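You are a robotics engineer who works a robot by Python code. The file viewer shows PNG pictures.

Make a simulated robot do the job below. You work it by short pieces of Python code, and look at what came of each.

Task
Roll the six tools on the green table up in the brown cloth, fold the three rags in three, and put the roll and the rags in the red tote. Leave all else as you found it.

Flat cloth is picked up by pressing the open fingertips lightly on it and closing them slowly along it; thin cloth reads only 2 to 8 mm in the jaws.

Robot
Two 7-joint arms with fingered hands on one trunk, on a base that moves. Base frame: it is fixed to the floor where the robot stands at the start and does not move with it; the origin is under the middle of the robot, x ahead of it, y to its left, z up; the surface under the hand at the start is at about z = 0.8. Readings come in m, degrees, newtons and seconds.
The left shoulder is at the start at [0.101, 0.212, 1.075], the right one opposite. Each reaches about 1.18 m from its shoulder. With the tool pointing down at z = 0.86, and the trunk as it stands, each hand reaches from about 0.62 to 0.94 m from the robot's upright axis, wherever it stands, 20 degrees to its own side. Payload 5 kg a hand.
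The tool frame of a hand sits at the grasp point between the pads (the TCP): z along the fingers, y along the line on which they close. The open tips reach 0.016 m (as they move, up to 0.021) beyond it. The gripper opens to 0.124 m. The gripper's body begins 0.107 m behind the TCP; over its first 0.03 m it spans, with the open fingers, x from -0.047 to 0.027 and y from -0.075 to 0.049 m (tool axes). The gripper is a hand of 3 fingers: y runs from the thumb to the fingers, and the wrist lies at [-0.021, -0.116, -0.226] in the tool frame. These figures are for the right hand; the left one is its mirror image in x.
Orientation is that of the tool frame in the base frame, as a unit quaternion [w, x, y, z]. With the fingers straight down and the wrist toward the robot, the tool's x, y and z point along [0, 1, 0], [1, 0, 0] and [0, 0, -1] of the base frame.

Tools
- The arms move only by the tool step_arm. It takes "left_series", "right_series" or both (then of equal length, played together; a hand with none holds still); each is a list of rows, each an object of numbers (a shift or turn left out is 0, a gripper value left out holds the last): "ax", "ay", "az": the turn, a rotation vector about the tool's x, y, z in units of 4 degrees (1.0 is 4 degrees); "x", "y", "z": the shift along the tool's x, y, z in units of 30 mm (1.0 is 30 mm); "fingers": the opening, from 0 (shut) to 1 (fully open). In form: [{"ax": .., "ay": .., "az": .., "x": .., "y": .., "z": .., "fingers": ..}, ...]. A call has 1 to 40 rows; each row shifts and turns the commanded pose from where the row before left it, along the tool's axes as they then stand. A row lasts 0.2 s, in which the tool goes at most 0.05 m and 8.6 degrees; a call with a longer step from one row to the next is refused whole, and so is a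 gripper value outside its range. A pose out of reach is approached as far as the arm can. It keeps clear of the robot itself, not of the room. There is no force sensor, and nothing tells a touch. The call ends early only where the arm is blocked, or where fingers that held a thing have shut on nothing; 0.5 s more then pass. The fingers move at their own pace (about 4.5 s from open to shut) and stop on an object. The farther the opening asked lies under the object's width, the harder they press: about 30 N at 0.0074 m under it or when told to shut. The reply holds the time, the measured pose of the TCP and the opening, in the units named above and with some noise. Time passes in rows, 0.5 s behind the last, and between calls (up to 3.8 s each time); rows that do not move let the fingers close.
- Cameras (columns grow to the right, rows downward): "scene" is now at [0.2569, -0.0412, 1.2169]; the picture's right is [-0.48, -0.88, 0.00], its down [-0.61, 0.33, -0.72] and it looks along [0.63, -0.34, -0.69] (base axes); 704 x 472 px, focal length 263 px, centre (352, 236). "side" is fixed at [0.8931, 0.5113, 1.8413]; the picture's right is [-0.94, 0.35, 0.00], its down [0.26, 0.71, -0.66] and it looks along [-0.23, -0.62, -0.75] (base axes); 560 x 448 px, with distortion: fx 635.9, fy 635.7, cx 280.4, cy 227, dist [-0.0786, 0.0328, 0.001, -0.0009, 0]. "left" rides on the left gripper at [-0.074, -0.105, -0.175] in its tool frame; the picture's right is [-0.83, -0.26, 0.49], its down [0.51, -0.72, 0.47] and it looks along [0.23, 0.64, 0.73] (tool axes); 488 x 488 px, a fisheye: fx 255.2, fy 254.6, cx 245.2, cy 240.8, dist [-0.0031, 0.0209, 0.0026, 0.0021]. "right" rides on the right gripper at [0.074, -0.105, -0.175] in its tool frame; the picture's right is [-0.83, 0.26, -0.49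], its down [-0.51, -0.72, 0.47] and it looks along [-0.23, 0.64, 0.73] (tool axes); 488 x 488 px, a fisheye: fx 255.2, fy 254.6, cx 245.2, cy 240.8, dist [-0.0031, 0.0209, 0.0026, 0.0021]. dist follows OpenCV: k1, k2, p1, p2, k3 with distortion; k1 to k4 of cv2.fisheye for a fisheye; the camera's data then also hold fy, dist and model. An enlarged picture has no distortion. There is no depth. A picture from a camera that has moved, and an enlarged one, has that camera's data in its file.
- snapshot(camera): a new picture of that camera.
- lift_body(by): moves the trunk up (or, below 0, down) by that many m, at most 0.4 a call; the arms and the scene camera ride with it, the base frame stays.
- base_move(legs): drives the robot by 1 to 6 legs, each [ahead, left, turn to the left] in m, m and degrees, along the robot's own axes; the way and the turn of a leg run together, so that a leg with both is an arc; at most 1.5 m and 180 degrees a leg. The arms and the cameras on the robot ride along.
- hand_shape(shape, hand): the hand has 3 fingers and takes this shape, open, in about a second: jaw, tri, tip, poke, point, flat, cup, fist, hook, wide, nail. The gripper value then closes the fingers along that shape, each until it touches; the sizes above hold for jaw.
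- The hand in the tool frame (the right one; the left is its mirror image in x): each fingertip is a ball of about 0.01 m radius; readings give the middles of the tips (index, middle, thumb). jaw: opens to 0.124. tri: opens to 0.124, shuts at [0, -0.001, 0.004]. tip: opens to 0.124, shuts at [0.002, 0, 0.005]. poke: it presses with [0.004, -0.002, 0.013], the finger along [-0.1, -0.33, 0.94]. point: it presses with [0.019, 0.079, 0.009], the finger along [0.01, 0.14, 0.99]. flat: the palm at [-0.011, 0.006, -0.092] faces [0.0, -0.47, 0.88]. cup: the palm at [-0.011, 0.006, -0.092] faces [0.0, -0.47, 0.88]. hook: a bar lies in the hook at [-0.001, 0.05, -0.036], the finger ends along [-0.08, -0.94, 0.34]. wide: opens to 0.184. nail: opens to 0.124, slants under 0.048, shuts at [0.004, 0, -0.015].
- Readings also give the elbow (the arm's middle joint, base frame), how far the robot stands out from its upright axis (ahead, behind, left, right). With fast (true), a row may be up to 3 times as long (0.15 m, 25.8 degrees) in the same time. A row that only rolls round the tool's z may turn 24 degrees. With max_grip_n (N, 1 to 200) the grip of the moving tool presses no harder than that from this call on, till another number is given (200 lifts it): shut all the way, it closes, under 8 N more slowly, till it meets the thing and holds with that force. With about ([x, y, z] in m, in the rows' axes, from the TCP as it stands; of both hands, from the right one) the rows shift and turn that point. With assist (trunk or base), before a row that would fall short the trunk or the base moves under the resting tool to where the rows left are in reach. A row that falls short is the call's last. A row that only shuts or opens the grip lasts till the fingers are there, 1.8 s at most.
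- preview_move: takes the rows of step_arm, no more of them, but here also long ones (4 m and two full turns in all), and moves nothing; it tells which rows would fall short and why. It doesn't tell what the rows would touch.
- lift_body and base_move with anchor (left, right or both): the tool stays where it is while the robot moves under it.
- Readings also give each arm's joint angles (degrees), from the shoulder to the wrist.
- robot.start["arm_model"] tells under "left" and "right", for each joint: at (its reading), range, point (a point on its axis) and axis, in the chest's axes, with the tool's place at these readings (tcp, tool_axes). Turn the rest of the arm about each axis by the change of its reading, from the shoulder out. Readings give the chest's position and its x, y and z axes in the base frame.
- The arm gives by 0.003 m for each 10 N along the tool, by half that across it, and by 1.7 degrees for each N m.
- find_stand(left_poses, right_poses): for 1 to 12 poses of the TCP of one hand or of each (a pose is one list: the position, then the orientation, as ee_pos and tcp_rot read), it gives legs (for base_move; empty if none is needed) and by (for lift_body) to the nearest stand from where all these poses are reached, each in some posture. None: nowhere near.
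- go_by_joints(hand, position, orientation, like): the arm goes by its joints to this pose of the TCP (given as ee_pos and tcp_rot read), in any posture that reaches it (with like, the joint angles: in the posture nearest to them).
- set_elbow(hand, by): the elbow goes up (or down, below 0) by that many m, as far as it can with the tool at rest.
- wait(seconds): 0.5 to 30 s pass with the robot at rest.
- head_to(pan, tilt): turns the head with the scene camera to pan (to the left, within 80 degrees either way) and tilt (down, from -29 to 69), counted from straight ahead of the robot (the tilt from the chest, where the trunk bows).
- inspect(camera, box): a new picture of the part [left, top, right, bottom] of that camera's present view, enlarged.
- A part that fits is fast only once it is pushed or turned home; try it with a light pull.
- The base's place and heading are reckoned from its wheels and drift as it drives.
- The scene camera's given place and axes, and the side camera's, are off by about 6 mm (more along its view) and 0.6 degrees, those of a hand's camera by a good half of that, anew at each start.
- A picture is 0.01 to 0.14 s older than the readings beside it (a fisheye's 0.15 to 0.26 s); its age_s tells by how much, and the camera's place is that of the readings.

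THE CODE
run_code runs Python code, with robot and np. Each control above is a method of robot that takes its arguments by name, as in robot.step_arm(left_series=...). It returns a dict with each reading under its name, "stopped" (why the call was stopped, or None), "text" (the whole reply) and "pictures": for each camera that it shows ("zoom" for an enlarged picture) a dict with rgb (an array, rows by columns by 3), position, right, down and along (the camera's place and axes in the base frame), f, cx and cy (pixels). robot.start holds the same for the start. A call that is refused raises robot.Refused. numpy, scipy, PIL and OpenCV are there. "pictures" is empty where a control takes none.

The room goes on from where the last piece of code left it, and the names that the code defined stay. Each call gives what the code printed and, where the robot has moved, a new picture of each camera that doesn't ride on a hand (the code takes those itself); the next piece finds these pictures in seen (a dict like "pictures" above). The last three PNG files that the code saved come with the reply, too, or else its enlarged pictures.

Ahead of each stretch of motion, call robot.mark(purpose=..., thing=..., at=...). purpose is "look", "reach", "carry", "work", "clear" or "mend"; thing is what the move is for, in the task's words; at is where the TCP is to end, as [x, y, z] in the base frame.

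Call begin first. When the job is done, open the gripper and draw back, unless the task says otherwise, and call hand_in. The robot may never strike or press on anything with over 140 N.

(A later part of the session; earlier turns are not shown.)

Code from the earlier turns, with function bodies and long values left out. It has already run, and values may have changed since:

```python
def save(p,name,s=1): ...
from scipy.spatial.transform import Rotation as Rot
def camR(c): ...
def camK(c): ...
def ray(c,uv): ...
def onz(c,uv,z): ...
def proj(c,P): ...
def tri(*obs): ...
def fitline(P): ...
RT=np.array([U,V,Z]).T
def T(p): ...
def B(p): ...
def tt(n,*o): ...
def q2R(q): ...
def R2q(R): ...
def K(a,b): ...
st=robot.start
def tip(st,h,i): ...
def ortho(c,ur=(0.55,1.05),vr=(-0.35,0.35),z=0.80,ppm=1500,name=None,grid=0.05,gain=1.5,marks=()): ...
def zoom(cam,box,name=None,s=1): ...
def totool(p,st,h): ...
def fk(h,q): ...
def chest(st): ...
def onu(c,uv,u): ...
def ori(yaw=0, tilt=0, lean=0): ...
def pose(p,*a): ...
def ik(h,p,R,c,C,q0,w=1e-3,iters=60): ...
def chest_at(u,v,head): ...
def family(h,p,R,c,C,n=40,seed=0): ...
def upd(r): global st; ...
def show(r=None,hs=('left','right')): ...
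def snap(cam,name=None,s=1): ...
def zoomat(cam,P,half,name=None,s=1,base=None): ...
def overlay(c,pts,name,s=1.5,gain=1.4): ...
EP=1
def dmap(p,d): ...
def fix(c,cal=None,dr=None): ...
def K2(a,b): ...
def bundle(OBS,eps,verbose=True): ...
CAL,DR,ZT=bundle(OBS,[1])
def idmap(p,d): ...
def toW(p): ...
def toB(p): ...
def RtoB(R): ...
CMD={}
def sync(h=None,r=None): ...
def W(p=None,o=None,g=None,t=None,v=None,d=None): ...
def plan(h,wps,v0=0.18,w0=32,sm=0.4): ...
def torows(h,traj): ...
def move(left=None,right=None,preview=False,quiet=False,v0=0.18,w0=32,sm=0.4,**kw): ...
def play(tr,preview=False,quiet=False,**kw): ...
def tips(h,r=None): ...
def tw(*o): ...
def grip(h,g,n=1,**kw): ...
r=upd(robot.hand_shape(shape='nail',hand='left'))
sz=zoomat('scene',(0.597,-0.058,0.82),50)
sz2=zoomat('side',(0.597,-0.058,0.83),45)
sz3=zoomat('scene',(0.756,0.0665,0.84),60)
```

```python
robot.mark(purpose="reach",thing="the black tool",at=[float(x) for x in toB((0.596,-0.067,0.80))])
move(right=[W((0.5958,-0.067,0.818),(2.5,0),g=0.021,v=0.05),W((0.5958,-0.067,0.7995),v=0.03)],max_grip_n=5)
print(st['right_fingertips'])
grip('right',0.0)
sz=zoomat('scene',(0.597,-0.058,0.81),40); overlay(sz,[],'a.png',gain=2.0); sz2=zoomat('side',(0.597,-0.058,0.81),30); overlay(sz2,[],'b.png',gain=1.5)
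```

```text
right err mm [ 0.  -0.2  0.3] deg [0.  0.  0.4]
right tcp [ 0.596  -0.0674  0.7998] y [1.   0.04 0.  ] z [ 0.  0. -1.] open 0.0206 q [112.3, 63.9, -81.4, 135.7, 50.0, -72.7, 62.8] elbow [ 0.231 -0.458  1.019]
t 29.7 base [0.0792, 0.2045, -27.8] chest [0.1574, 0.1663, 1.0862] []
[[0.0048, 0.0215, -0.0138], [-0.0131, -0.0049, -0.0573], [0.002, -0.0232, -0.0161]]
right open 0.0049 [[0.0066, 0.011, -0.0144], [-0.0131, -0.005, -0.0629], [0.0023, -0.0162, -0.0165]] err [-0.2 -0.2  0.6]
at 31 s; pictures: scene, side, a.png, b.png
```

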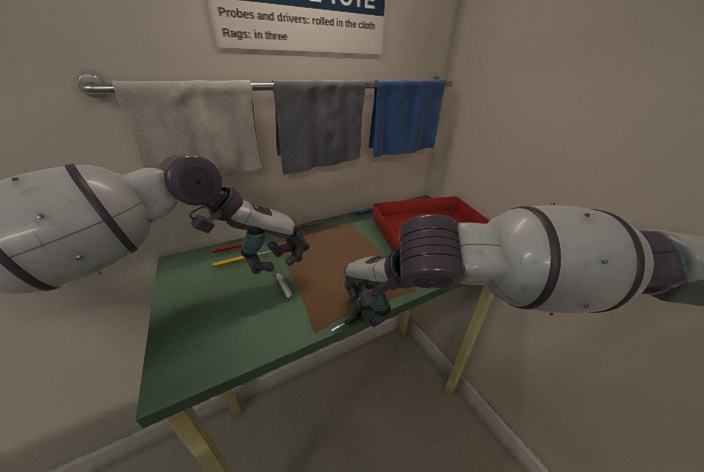

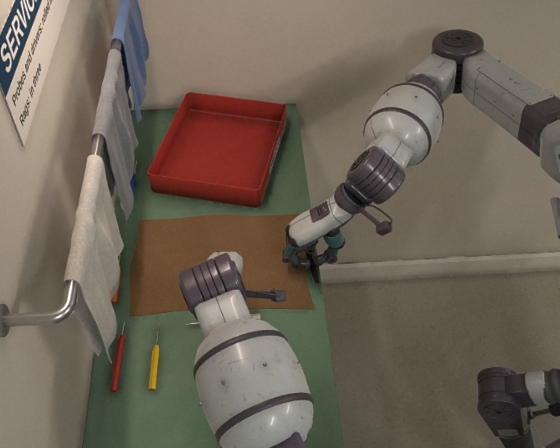

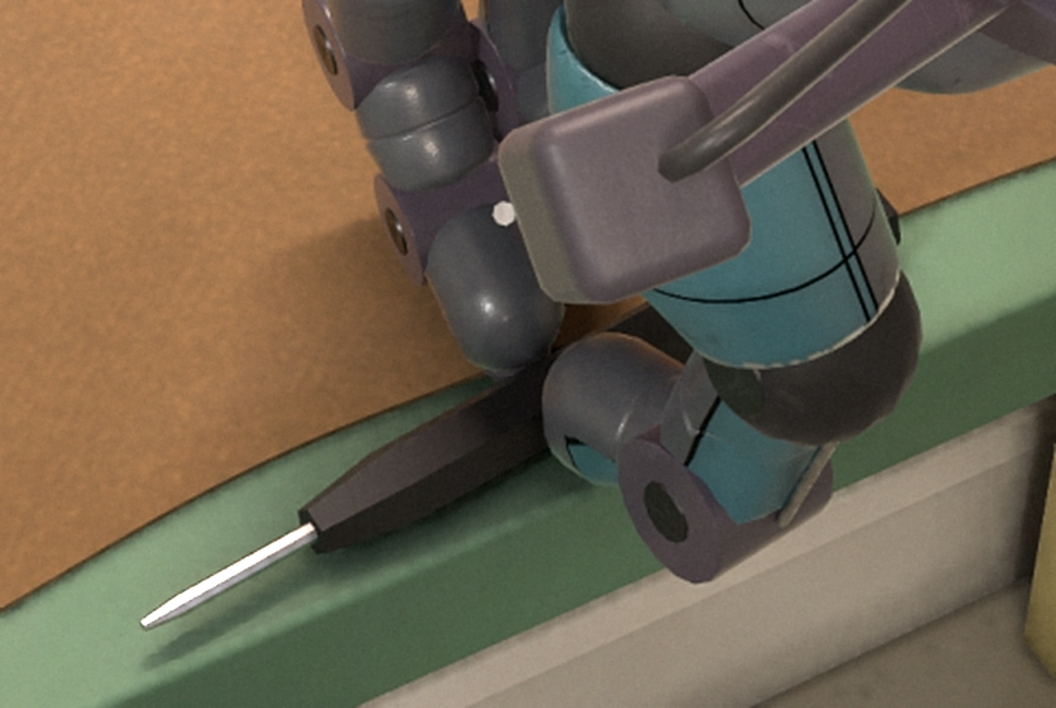

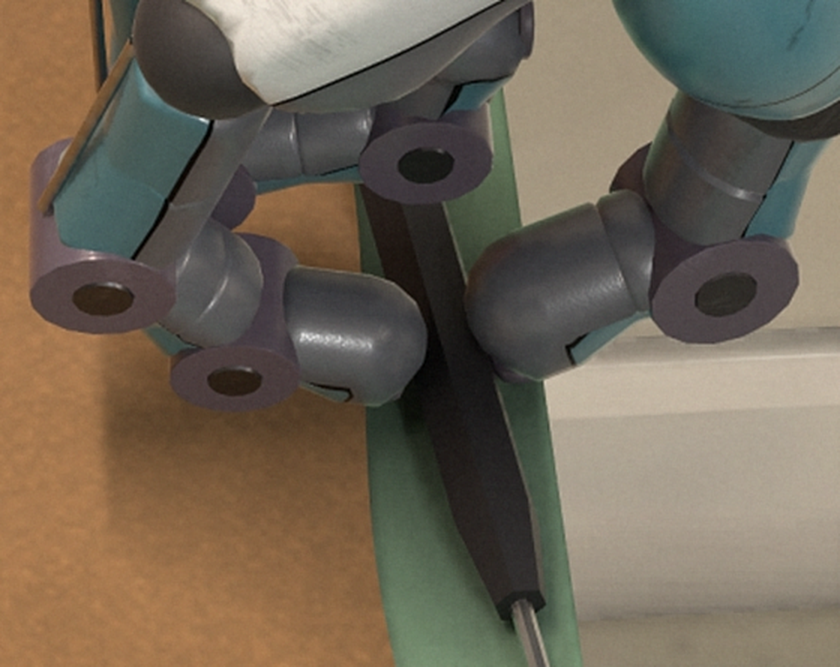

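```python
robot.mark(purpose="carry",thing="the black tool",at=[float(x) for x in toB((0.69,-0.09,0.805))])
move(right=[W((0.5975,-0.067,0.814),v=0.025)])
print(st['right_fingertips'])
sz=zoomat('scene',(0.597,-0.058,0.81),50); overlay(sz,[],'a.png',gain=2.0); sz2=zoomat('side',(0.597,-0.058,0.81),45); overlay(sz2,[],'b.png',gain=1.5)
```

```text
right err mm [-0.4  0.2  0.3] deg [-0.2  0.   0.4]
right tcp [ 0.5973 -0.0671  0.8143] y [1.   0.04 0.  ] z [ 0.  0. -1.] open 0.0035 q [113.3, 63.8, -80.4, 135.8, 51.8, -73.7, 62.3] elbow [ 0.232 -0.458  1.024]
t 32.5 base [0.0792, 0.2045, -27.8] chest [0.1573, 0.1664, 1.0862] []
[[0.0058, 0.0108, -0.0138], [-0.0125, -0.0024, -0.0686], [0.0023, -0.0162, -0.0165]]
at 33 s; pictures: scene, side, a.png, b.png
```

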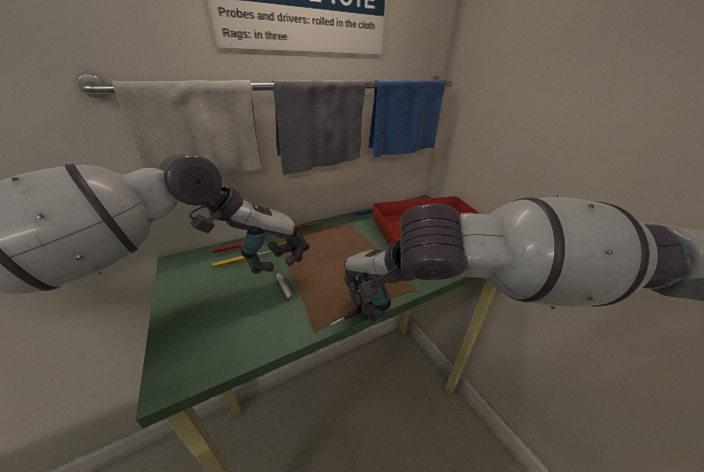

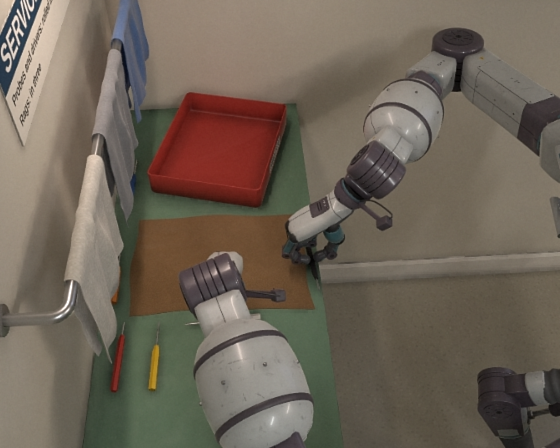

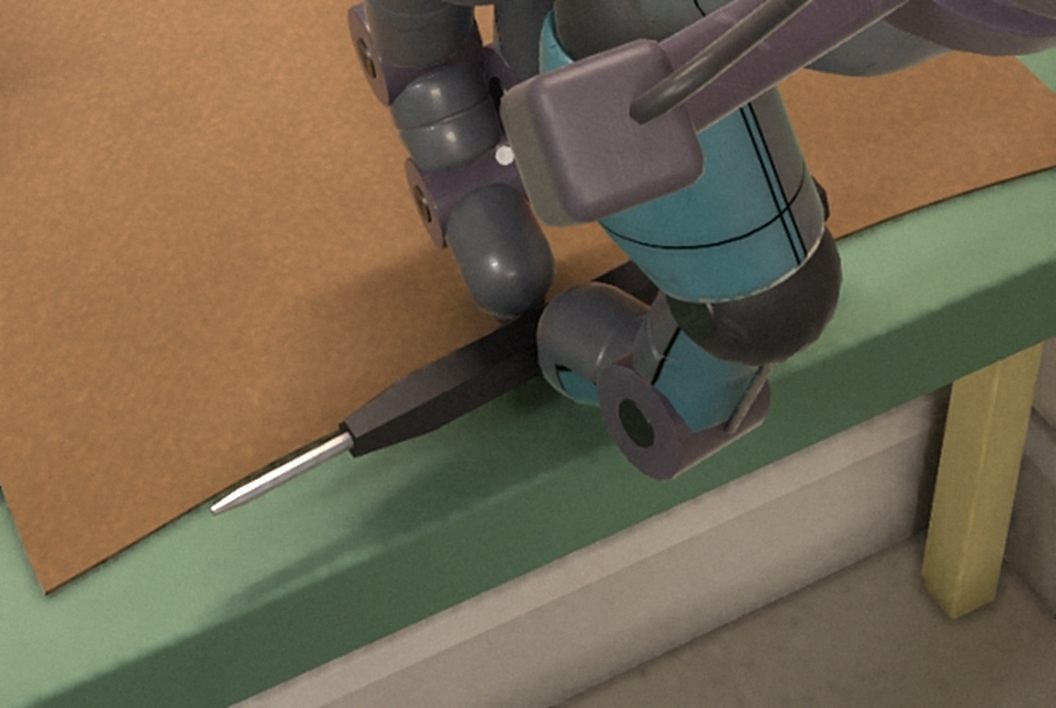

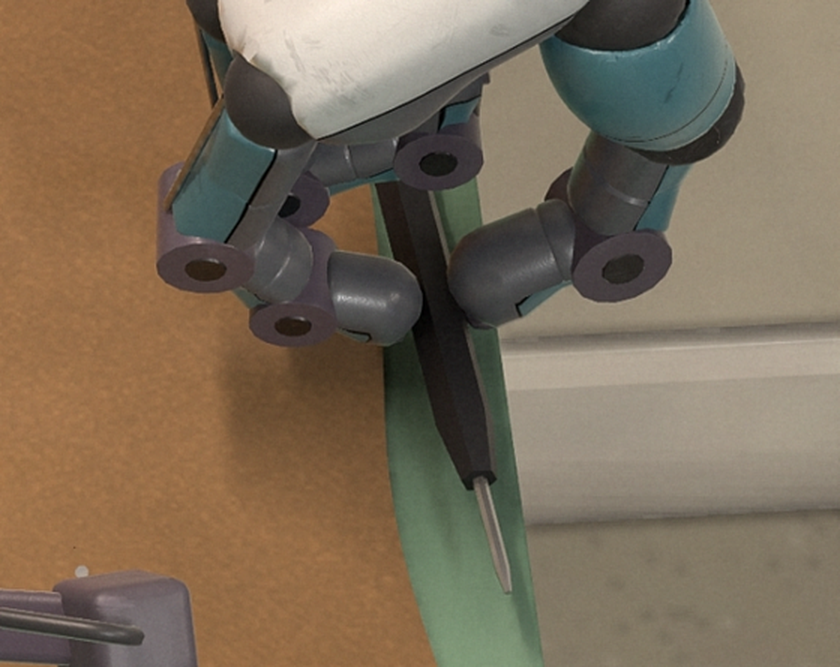

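```python
tp,e=tw((sz,K(211,512)),(sz2,K(509,594))); shp,e2=tw((sz,K(350,438)),(sz2,K(481,480))); print(tp,e,shp,e2)
def placepose(h,tp,shp,L,target,dirv,tilt=0):
    # TCP pose (table frame) that lays the held tool with its middle at target and its tip along dirv (+1 left, -1 right)
    p=toW(CMD[h][0]); R=RT.T@Rot.from_euler('z',DR[EP][2]).as_matrix()@CMD[h][1]
    d=(tp-shp)/np.linalg.norm(tp-shp); mid=tp-d*L/2
    dz=np.arctan2(dirv,0)-np.arctan2(d[1],d[0]); dz=(dz+np.pi)%(2*np.pi)-np.pi
    Rz=Rot.from_euler('z',dz).as_matrix()
    print('turn',np.degrees(dz).round(1),'pitch',np.degrees(np.arcsin(d[2])).round(1),'mid-tcp',mid-p)
    return np.array(target)-Rz@(mid-p),RT@Rz@R
pp,RR=placepose('right',tp,shp,0.145,(0.698,-0.081,0.8085),+1); print(pp)
```

```text
[0.5861 0.0183 0.8185] [0.0006 0.0006] [ 0.5891 -0.0117  0.8191] [0.0007 0.0007]
turn -5.7 pitch -1.2 mid-tcp [-0.0041  0.0132  0.006 ]
[ 0.7008 -0.0945  0.8025]
at 33 s; pictures: none, as the robot has not moved
```

```python
move(right=[W((0.64,-0.078,0.83),v=0.1),W(pp+[-0.004,0,0.02],RR,v=0.1),W(pp,RR,v=0.035)],quiet=True)
grip('right',0.020)
robot.mark(purpose="clear",thing="the black tool",at=[float(x) for x in toB((0.66,-0.10,0.87))])
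move(right=[W(d=(0,0,0.03),v=0.06),W((0.64,-0.10,0.865),(0,8),v=0.12)])
sz=zoomat('scene',(0.70,-0.08,0.81),80); overlay(sz,[],'a.png',gain=1.6); sz2=zoomat('side',(0.75,-0.08,0.81),120); ortho(sz2,(0.55,1.03),(-0.3,0.2),z=0.801,name='b.png',gain=1.2)
```

```text
right open 0.0199 [[0.0058, 0.0208, -0.0149], [-0.0125, -0.0048, -0.0573], [0.0033, -0.0219, -0.0162]] err [-0.  -0.1  0.1]
right err mm [-0.  -0.3  0.2] deg [ 0.3 -0.   0.1]
right tcp [ 0.6401 -0.1006  0.8652] y [ 0.99 -0.    0.13] z [ 0.13 -0.   -0.99] open 0.0203 q [115.1, 65.9, -77.2, 133.2, 49.9, -70.4, 61.0] elbow [ 0.217 -0.464  1.037]
t 37.9 base [0.0792, 0.2045, -27.8] chest [0.1573, 0.1662, 1.0873] []
at 38 s; pictures: scene, side, a.png, b.png
```

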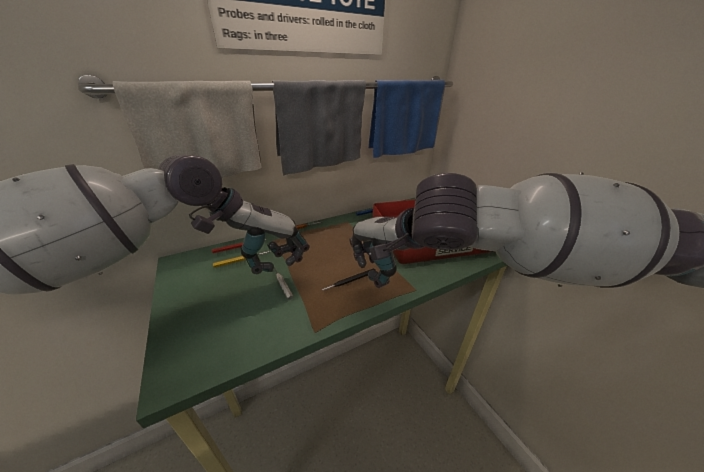

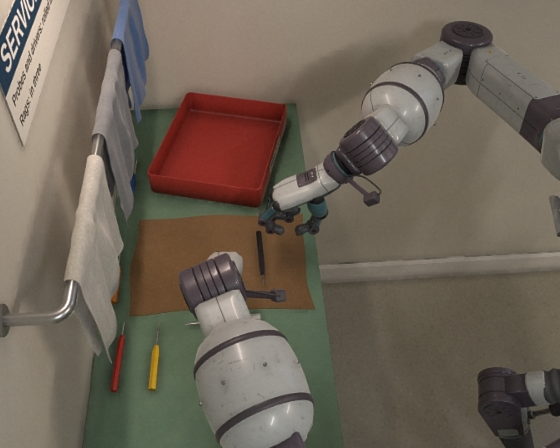

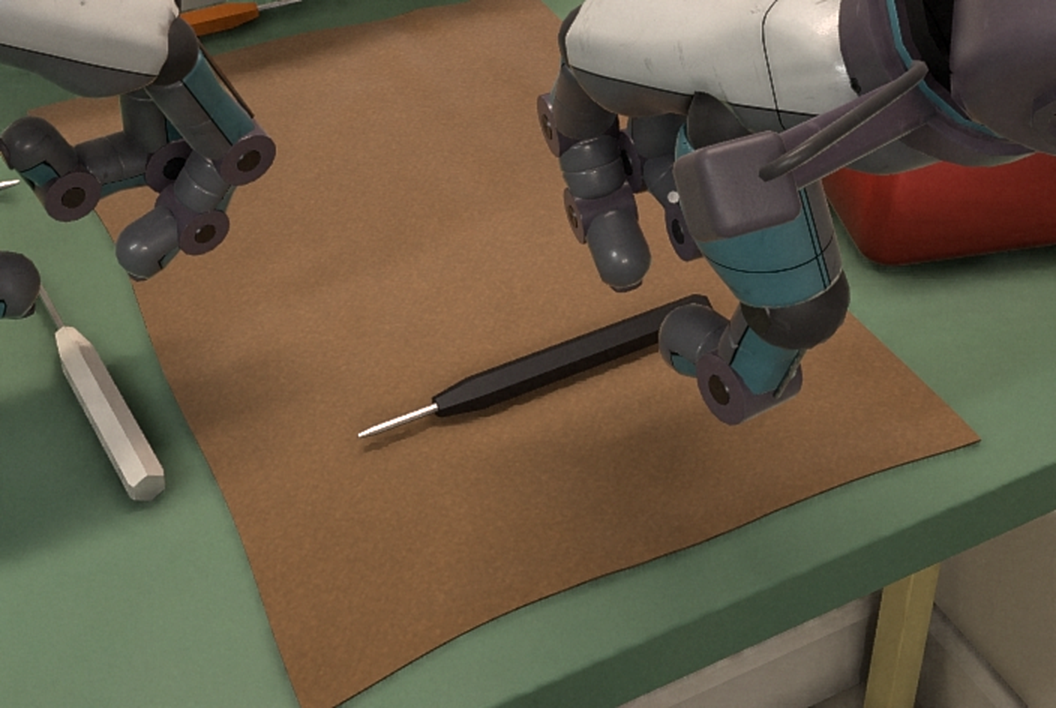

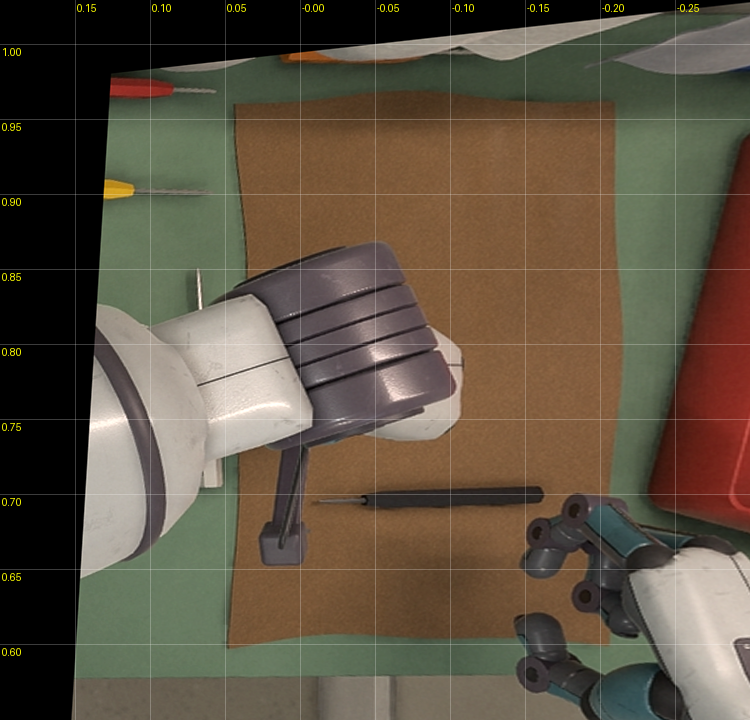

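```python
robot.mark(purpose="work",thing="the brown cloth",at=[float(x) for x in toB((0.52,-0.11,0.815))])
r=upd(robot.hand_shape(shape='point',hand='right')); print(r['right_fingertips'],r['right_opening'])
PT=np.array(r['right_fingertips'][0])
ROFF=np.array([0,0.0045,-0.001])
def attip(p,o,pt=None,off=None):
    pt=PT if pt is None else pt; off=ROFF if off is None else off
    R=o if np.ndim(o)==2 else ori(*o)
    return np.array(p)-off-T(R@pt)
o=(15,-10)
wr=[W(attip((0.648,-0.081,0.84),o),o),W(attip((0.646,-0.081,0.8095),o),v=0.04),W(attip((0.591,-0.081,0.8095),o),v=0.04)]
move(right=wr,preview=True)
sz2=zoomat('side',(0.68,-0.09,0.89),70); overlay(sz2,list(tips('right')),'a.png')
```

```text
[[0.0186, 0.0792, -0.001], [-0.0145, -0.0094, -0.0668], [0.0242, 0.0403, -0.0325]] 0.0
17 rows; every row is in reach
right fingertips at the last pose, as now bent (base frame): [[0.542, -0.251, 0.811], [0.466, -0.281, 0.891], [0.509, -0.245, 0.849]]
at 40 s; pictures: scene, side, a.png
```

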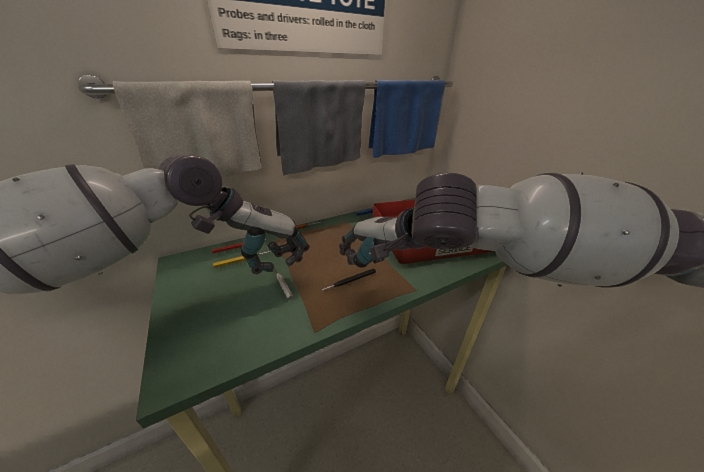

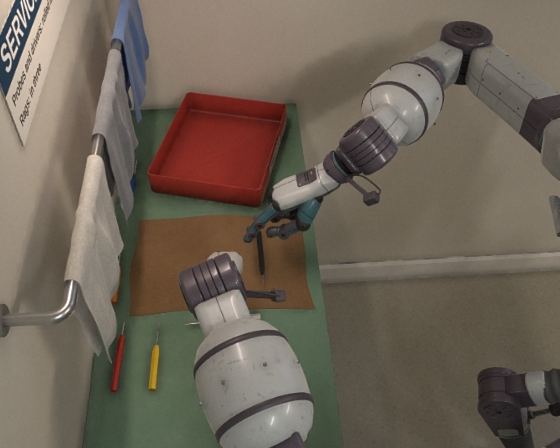

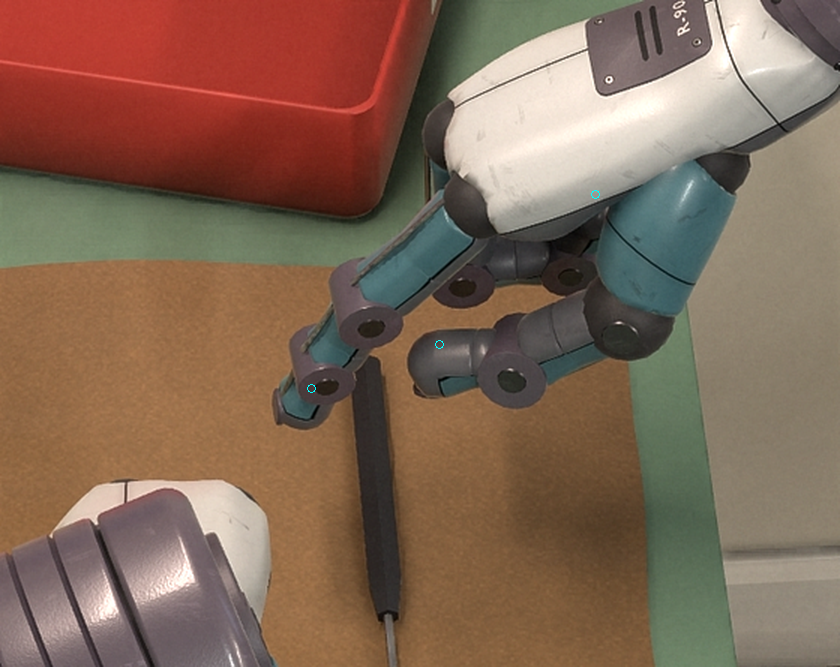

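```python
move(right=[W(attip((0.648,-0.081,0.835),o),o),W(attip((0.646,-0.081,0.8088),o),v=0.035)])
print(st['right_fingertips'],tips('right')[0])
```

```text
right err mm [0.3 0.  1.3] deg [-0.   0.1  0.2]
right tcp [ 0.5757 -0.1239  0.8239] y [ 0.95  0.25 -0.17] z [-0.17 -0.04 -0.98] open 0.0 q [116.2, 69.3, -79.4, 129.5, 72.1, -70.7, 36.3] elbow [ 0.191 -0.472  1.045]
t 41.8 base [0.0792, 0.2045, -27.8] chest [0.1572, 0.1663, 1.0871] []
[[0.0186, 0.0781, -0.0002], [-0.014, -0.0079, -0.0705], [0.023, 0.037, -0.0325]] [ 0.6452 -0.086   0.8106]
at 42 s; pictures: scene, side
```

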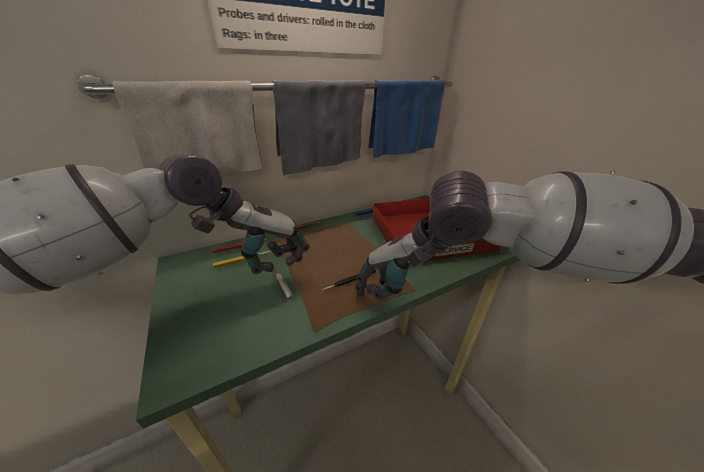

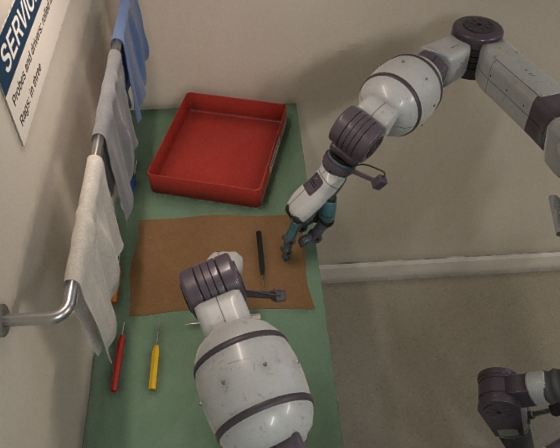

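```python
move(right=[W(attip((0.591,-0.081,0.8088),o),v=0.045)])
sz=zoomat('scene',(0.74,-0.08,0.80),110); overlay(sz,[],'a.png',gain=1.6); sz2=zoomat('side',(0.75,-0.08,0.81),130); ortho(sz2,(0.5,1.03),(-0.3,0.2),z=0.80,name='b.png',gain=1.2)
```

```text
right err mm [-0.1 -0.2  1. ] deg [-0.2  0.1  0.2]
right tcp [ 0.5203 -0.1241  0.8236] y [ 0.95  0.25 -0.17] z [-0.17 -0.04 -0.99] open 0.0 q [116.2, 75.1, -80.0, 136.8, 71.7, -69.9, 38.3] elbow [ 0.144 -0.481  1.053]
t 44.1 base [0.0792, 0.2045, -27.8] chest [0.1571, 0.1664, 1.0875] []
at 44 s; pictures: scene, side, a.png, b.png
```

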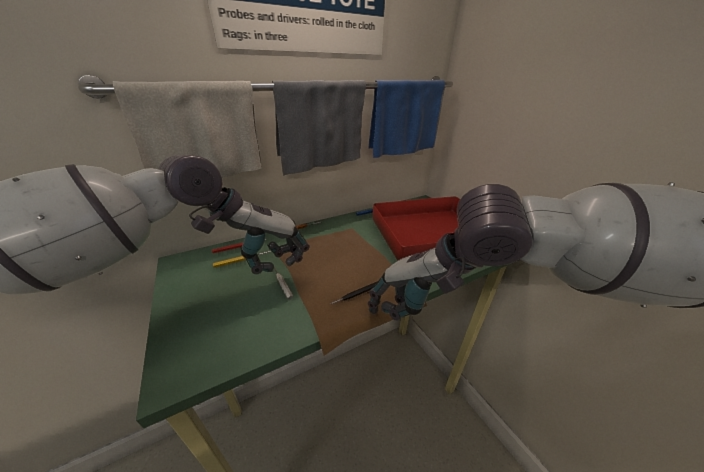

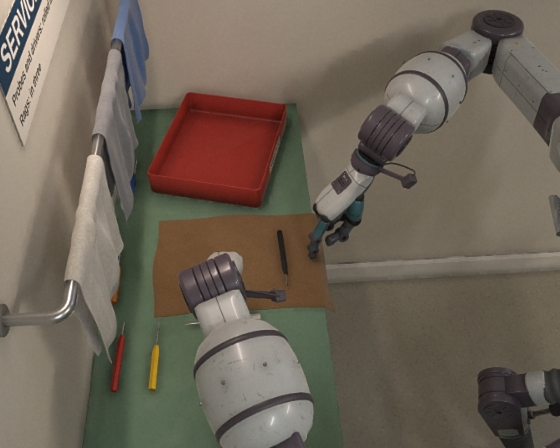

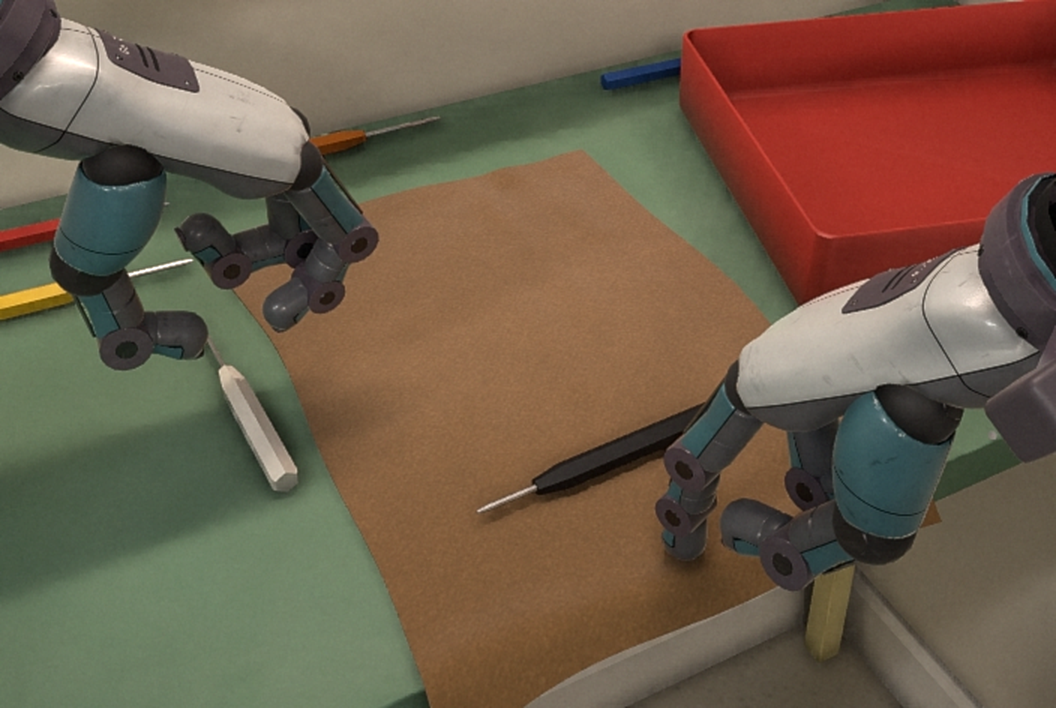

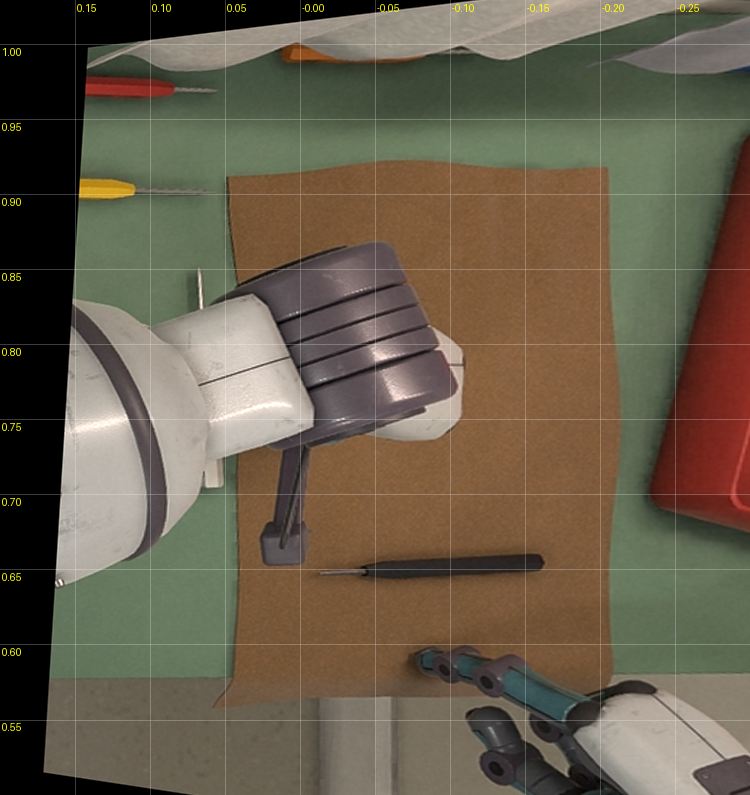

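```python
sz3=zoomat('scene',(0.756,0.0665,0.84),60)
ob=(-45,-5)
wr=[W(attip((0.595,-0.085,0.85),o),v=0.1),W(attip((0.80,-0.19,0.90),(-20,-5)),(-20,-5),v=0.2),W(attip((0.975,-0.265,0.865),ob),ob,v=0.16)]
wl=[W((0.762,0.0665,0.82),(-88,0),g=0.023,v=0.04)]
move(right=wr,left=wl,preview=True)
robot.mark(purpose="reach",thing="the blue tool and the white tool",at=[float(x) for x in toB(attip((0.988,-0.28,0.82),ob))])
move(right=wr,left=wl)
print(tips('left'),tips('right'))
sz=zoomat('scene',(0.756,0.0665,0.81),45); overlay(sz,list(tips('left')),'a.png',gain=1.6)
lz=zoomat('left',(0.756,0.0665,0.81),55); overlay(lz,list(tips('left'))+[(0.7954,0.0677,0.8045),(0.706,0.0645,0.8045)],'b.png',gain=1.6)
rz=zoomat('right',(0.985,-0.29,0.81),70); overlay(rz,list(tips('right'))+[(0.988,-0.26,0.8045),(0.988,-0.32,0.8045)],'c.png',gain=2)
```

```text
16 rows; every row is in reach
left fingertips at the last pose, as now bent (base frame): [[0.738, -0.176, 0.835], [0.762, -0.154, 0.877], [0.752, -0.132, 0.837]]
right fingertips at the last pose, as now bent (base frame): [[0.855, -0.536, 0.864], [0.79, -0.482, 0.942], [0.842, -0.502, 0.9]]
left err mm [-0.8 -0.3 -0.1] deg [-0.4 -0.1 -0.1]
right err mm [-0.6 -0.6 -0.4] deg [ 0.3 -0.1  0.1]
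left tcp [0.7615 0.0658 0.8199] y [ 0.04 -1.    0.01] z [-0.   -0.01 -1.  ] open 0.0227 q [115.4, 36.8, -78.2, 97.7, 93.7, -60.7, -19.9] elbow [0.6   0.586 1.003]
right tcp [ 0.9054 -0.228   0.8715] y [ 0.7  -0.71 -0.09] z [-0.07  0.07 -1.  ] open 0.0 q [123.8, 38.1, -81.2, 76.9, 56.1, -86.4, 71.6] elbow [ 0.417 -0.345  1.061]
t 48.1 base [0.0792, 0.2045, -27.8] chest [0.1572, 0.1661, 1.0874] []
[[0.7568 0.0456 0.8345]
 [0.7736 0.0718 0.8764]
 [0.7573 0.089  0.8359]] [[ 0.9735 -0.2694  0.8644]
 [ 0.8946 -0.2363  0.9424]
 [ 0.9498 -0.2394  0.9004]]
at 48 s; pictures: scene, side, a.png, b.png, c.png
```

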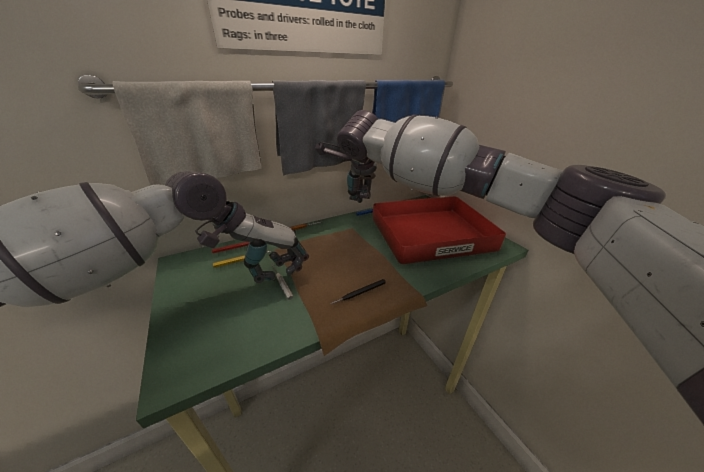

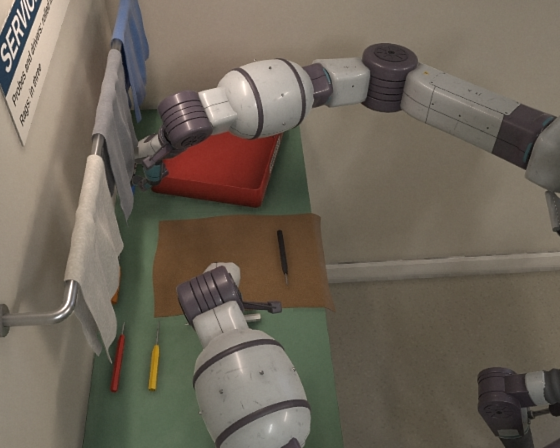

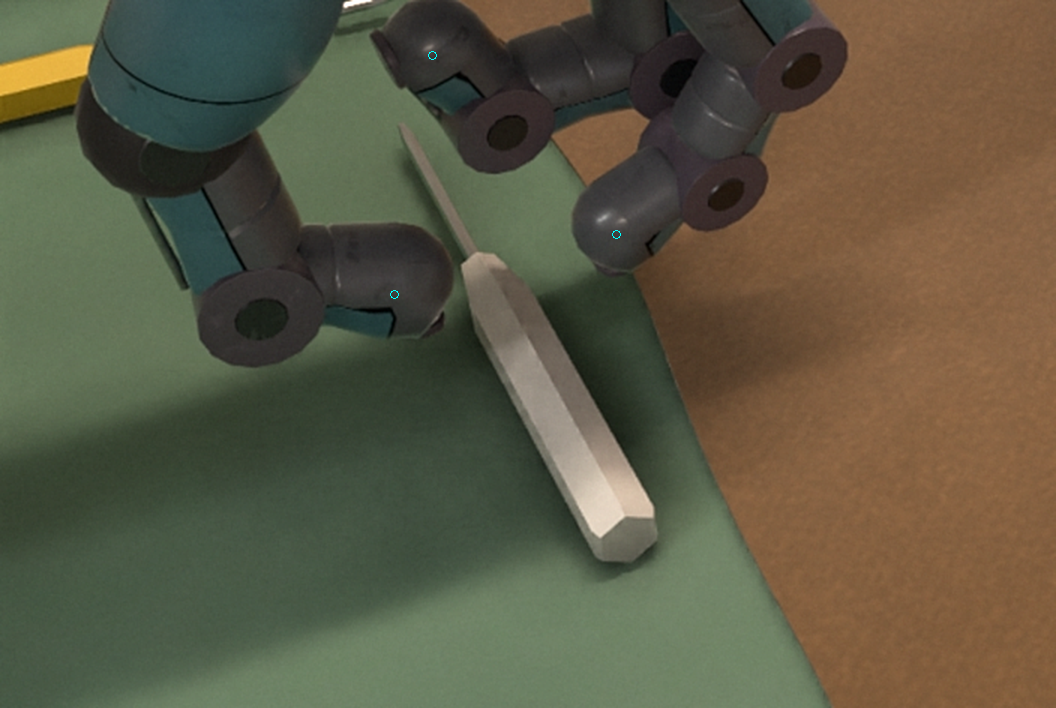

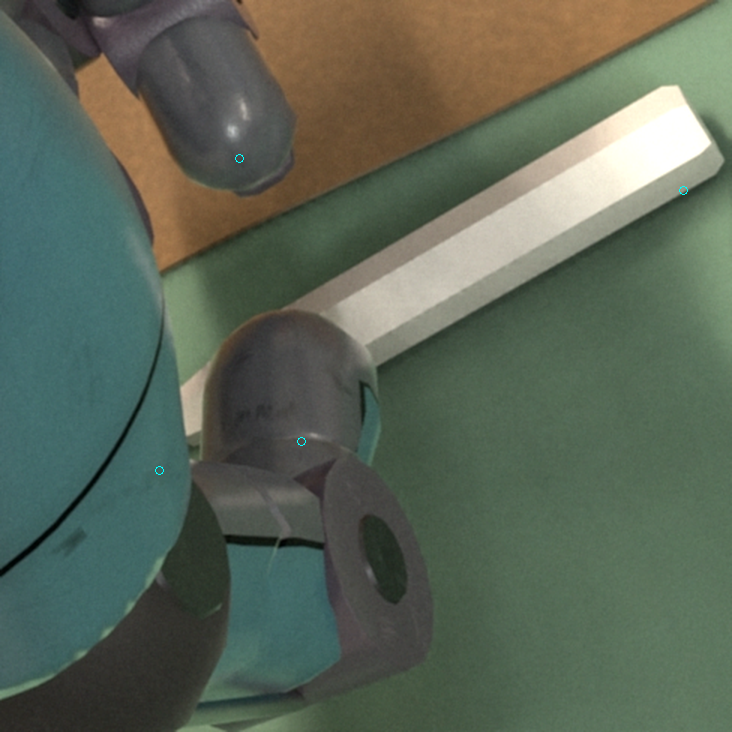

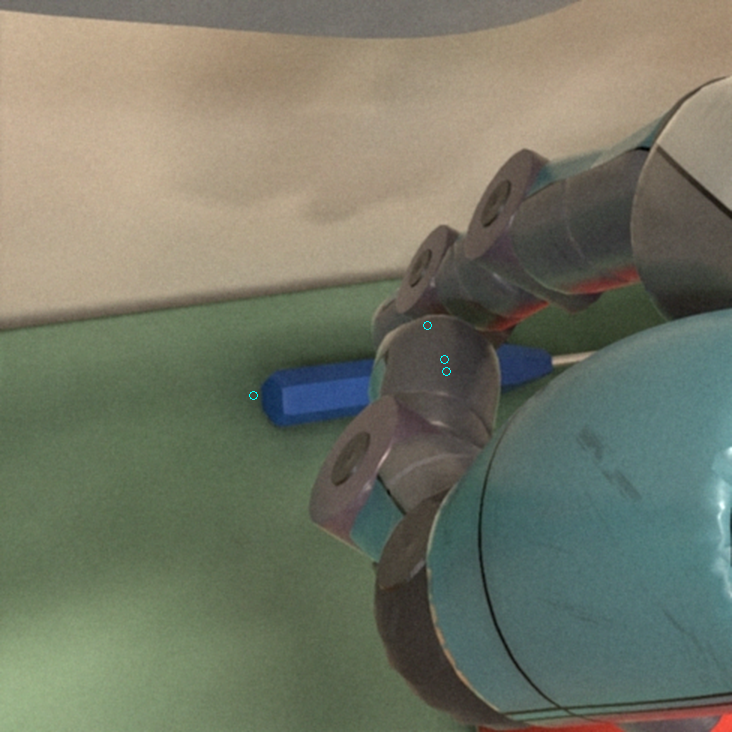

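```python
rzb=rz
robot.mark(purpose="reach",thing="the white tool",at=[float(x) for x in toB((0.762,0.066,0.798))])
move(left=[W((0.762,0.0655,0.798),v=0.03)],max_grip_n=5)
grip('left',0.0)
robot.mark(purpose="carry",thing="the white tool",at=[float(x) for x in toB((0.666,-0.08,0.815))])
move(left=[W(d=(0,0,0.015),v=0.03),W(d=(0,-0.005,0.025),v=0.06)])
print(st['left_fingertips'])
sz=zoomat('scene',(0.756,0.0665,0.84),60); overlay(sz,list(tips('left')),'a.png',gain=1.6)
```

```text
left err mm [-0.2 -0.3 -0.7] deg [-0.4 -0.1 -0.2]
left tcp [0.7622 0.0647 0.7973] y [ 0.04 -1.    0.01] z [-0.   -0.01 -1.  ] open 0.0227 q [113.7, 36.7, -78.5, 97.3, 92.5, -59.5, -20.5] elbow [0.598 0.585 0.991]
t 49.5 base [0.0792, 0.2045, -27.8] chest [0.1572, 0.1663, 1.0874] []
left open 0.0046 [[-0.0064, 0.0114, -0.014], [0.0134, -0.0032, -0.0614], [-0.002, -0.0163, -0.0162]] err [-0.3 -0.4  0. ]
left err mm [-0.2 -0.3  0.2] deg [-0.4 -0.1 -0.2]
left tcp [0.7621 0.0598 0.8382] y [ 0.04 -1.    0.01] z [-0.   -0.01 -1.  ] open 0.0042 q [116.7, 36.1, -77.6, 97.4, 94.3, -61.8, -19.1] elbow [0.603 0.581 1.011]
t 52.9 base [0.0792, 0.2045, -27.8] chest [0.1575, 0.166, 1.0865] []
[[-0.0064, 0.0114, -0.014], [0.0133, -0.0028, -0.0679], [-0.002, -0.0163, -0.0162]]
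at 53 s; pictures: scene, side, a.png
```

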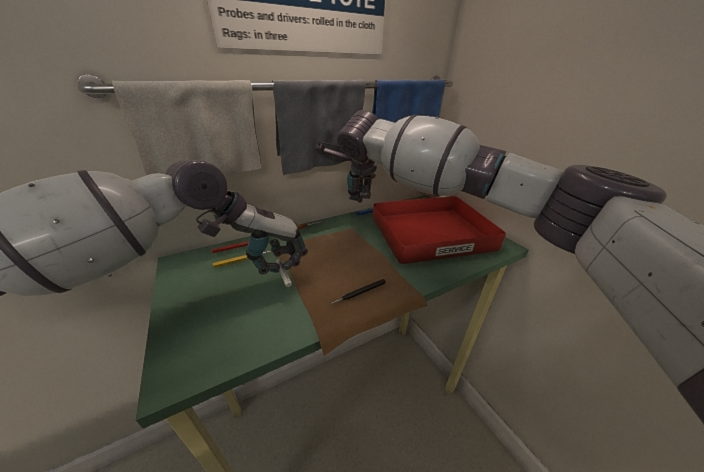

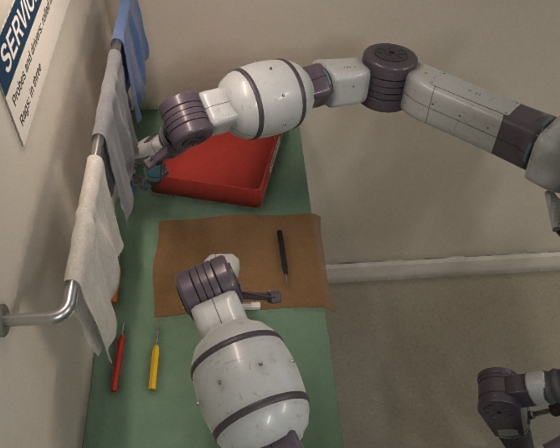

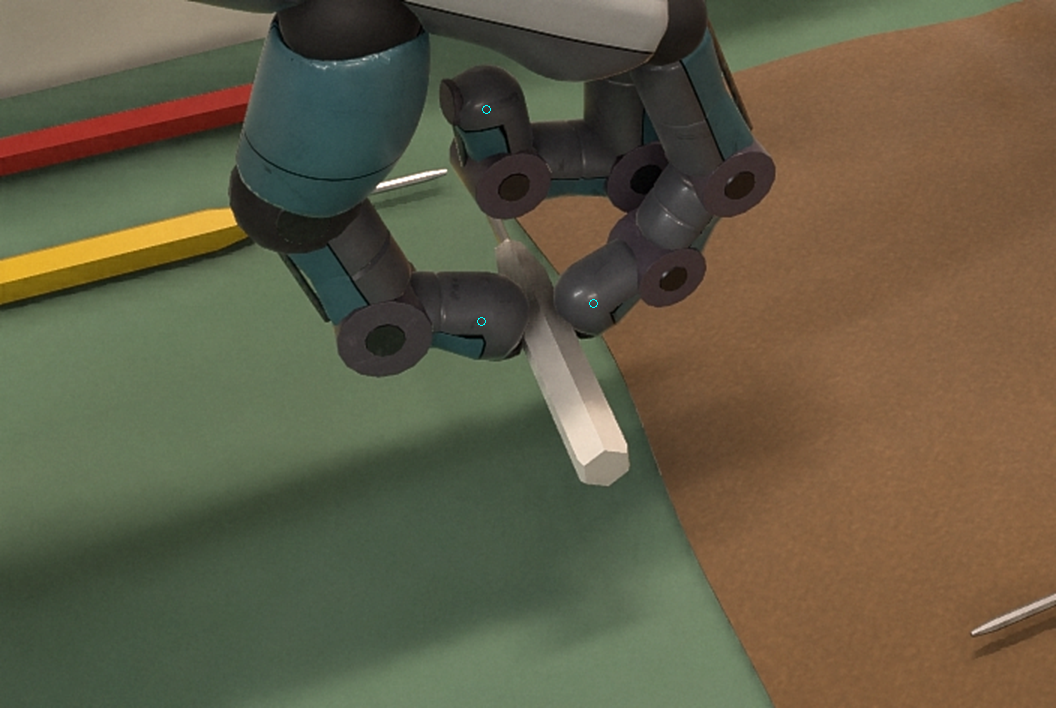

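```python
wl=[W((0.72,0.0,0.85),(-45,0),v=0.12),W((0.670,-0.083,0.835),(-1,0),v=0.12)]
move(left=wl,preview=True)
move(left=wl)
sz=zoomat('scene',(0.66,-0.08,0.82),70); overlay(sz,list(tips('left')),'a.png',gain=1.8)
sz2=zoomat('side',(0.66,-0.08,0.82),70); overlay(sz2,list(tips('left')),'b.png',gain=1.3)
lz=zoomat('left',(0.66,-0.10,0.82),100); overlay(lz,list(tips('left')),'c.png',gain=1.6)
```

```text
16 rows; every row is in reach
left fingertips at the last pose, as now bent (base frame): [[0.627, -0.281, 0.849], [0.619, -0.258, 0.903], [0.602, -0.27, 0.851]]
left err mm [ 0.2  0.3 -0.2] deg [ 0.1 -0.1 -0.1]
left tcp [ 0.6704 -0.083   0.8348] y [ 1.   -0.02 -0.  ] z [-0. -0. -1.] open 0.0042 q [120.4, 11.2, -85.4, 105.8, 48.3, -102.3, 98.5] elbow [0.635 0.375 1.026]
t 56.4 base [0.0792, 0.2045, -27.8] chest [0.1574, 0.1662, 1.0868] []
at 56 s; pictures: scene, side, a.png, b.png, c.png
```

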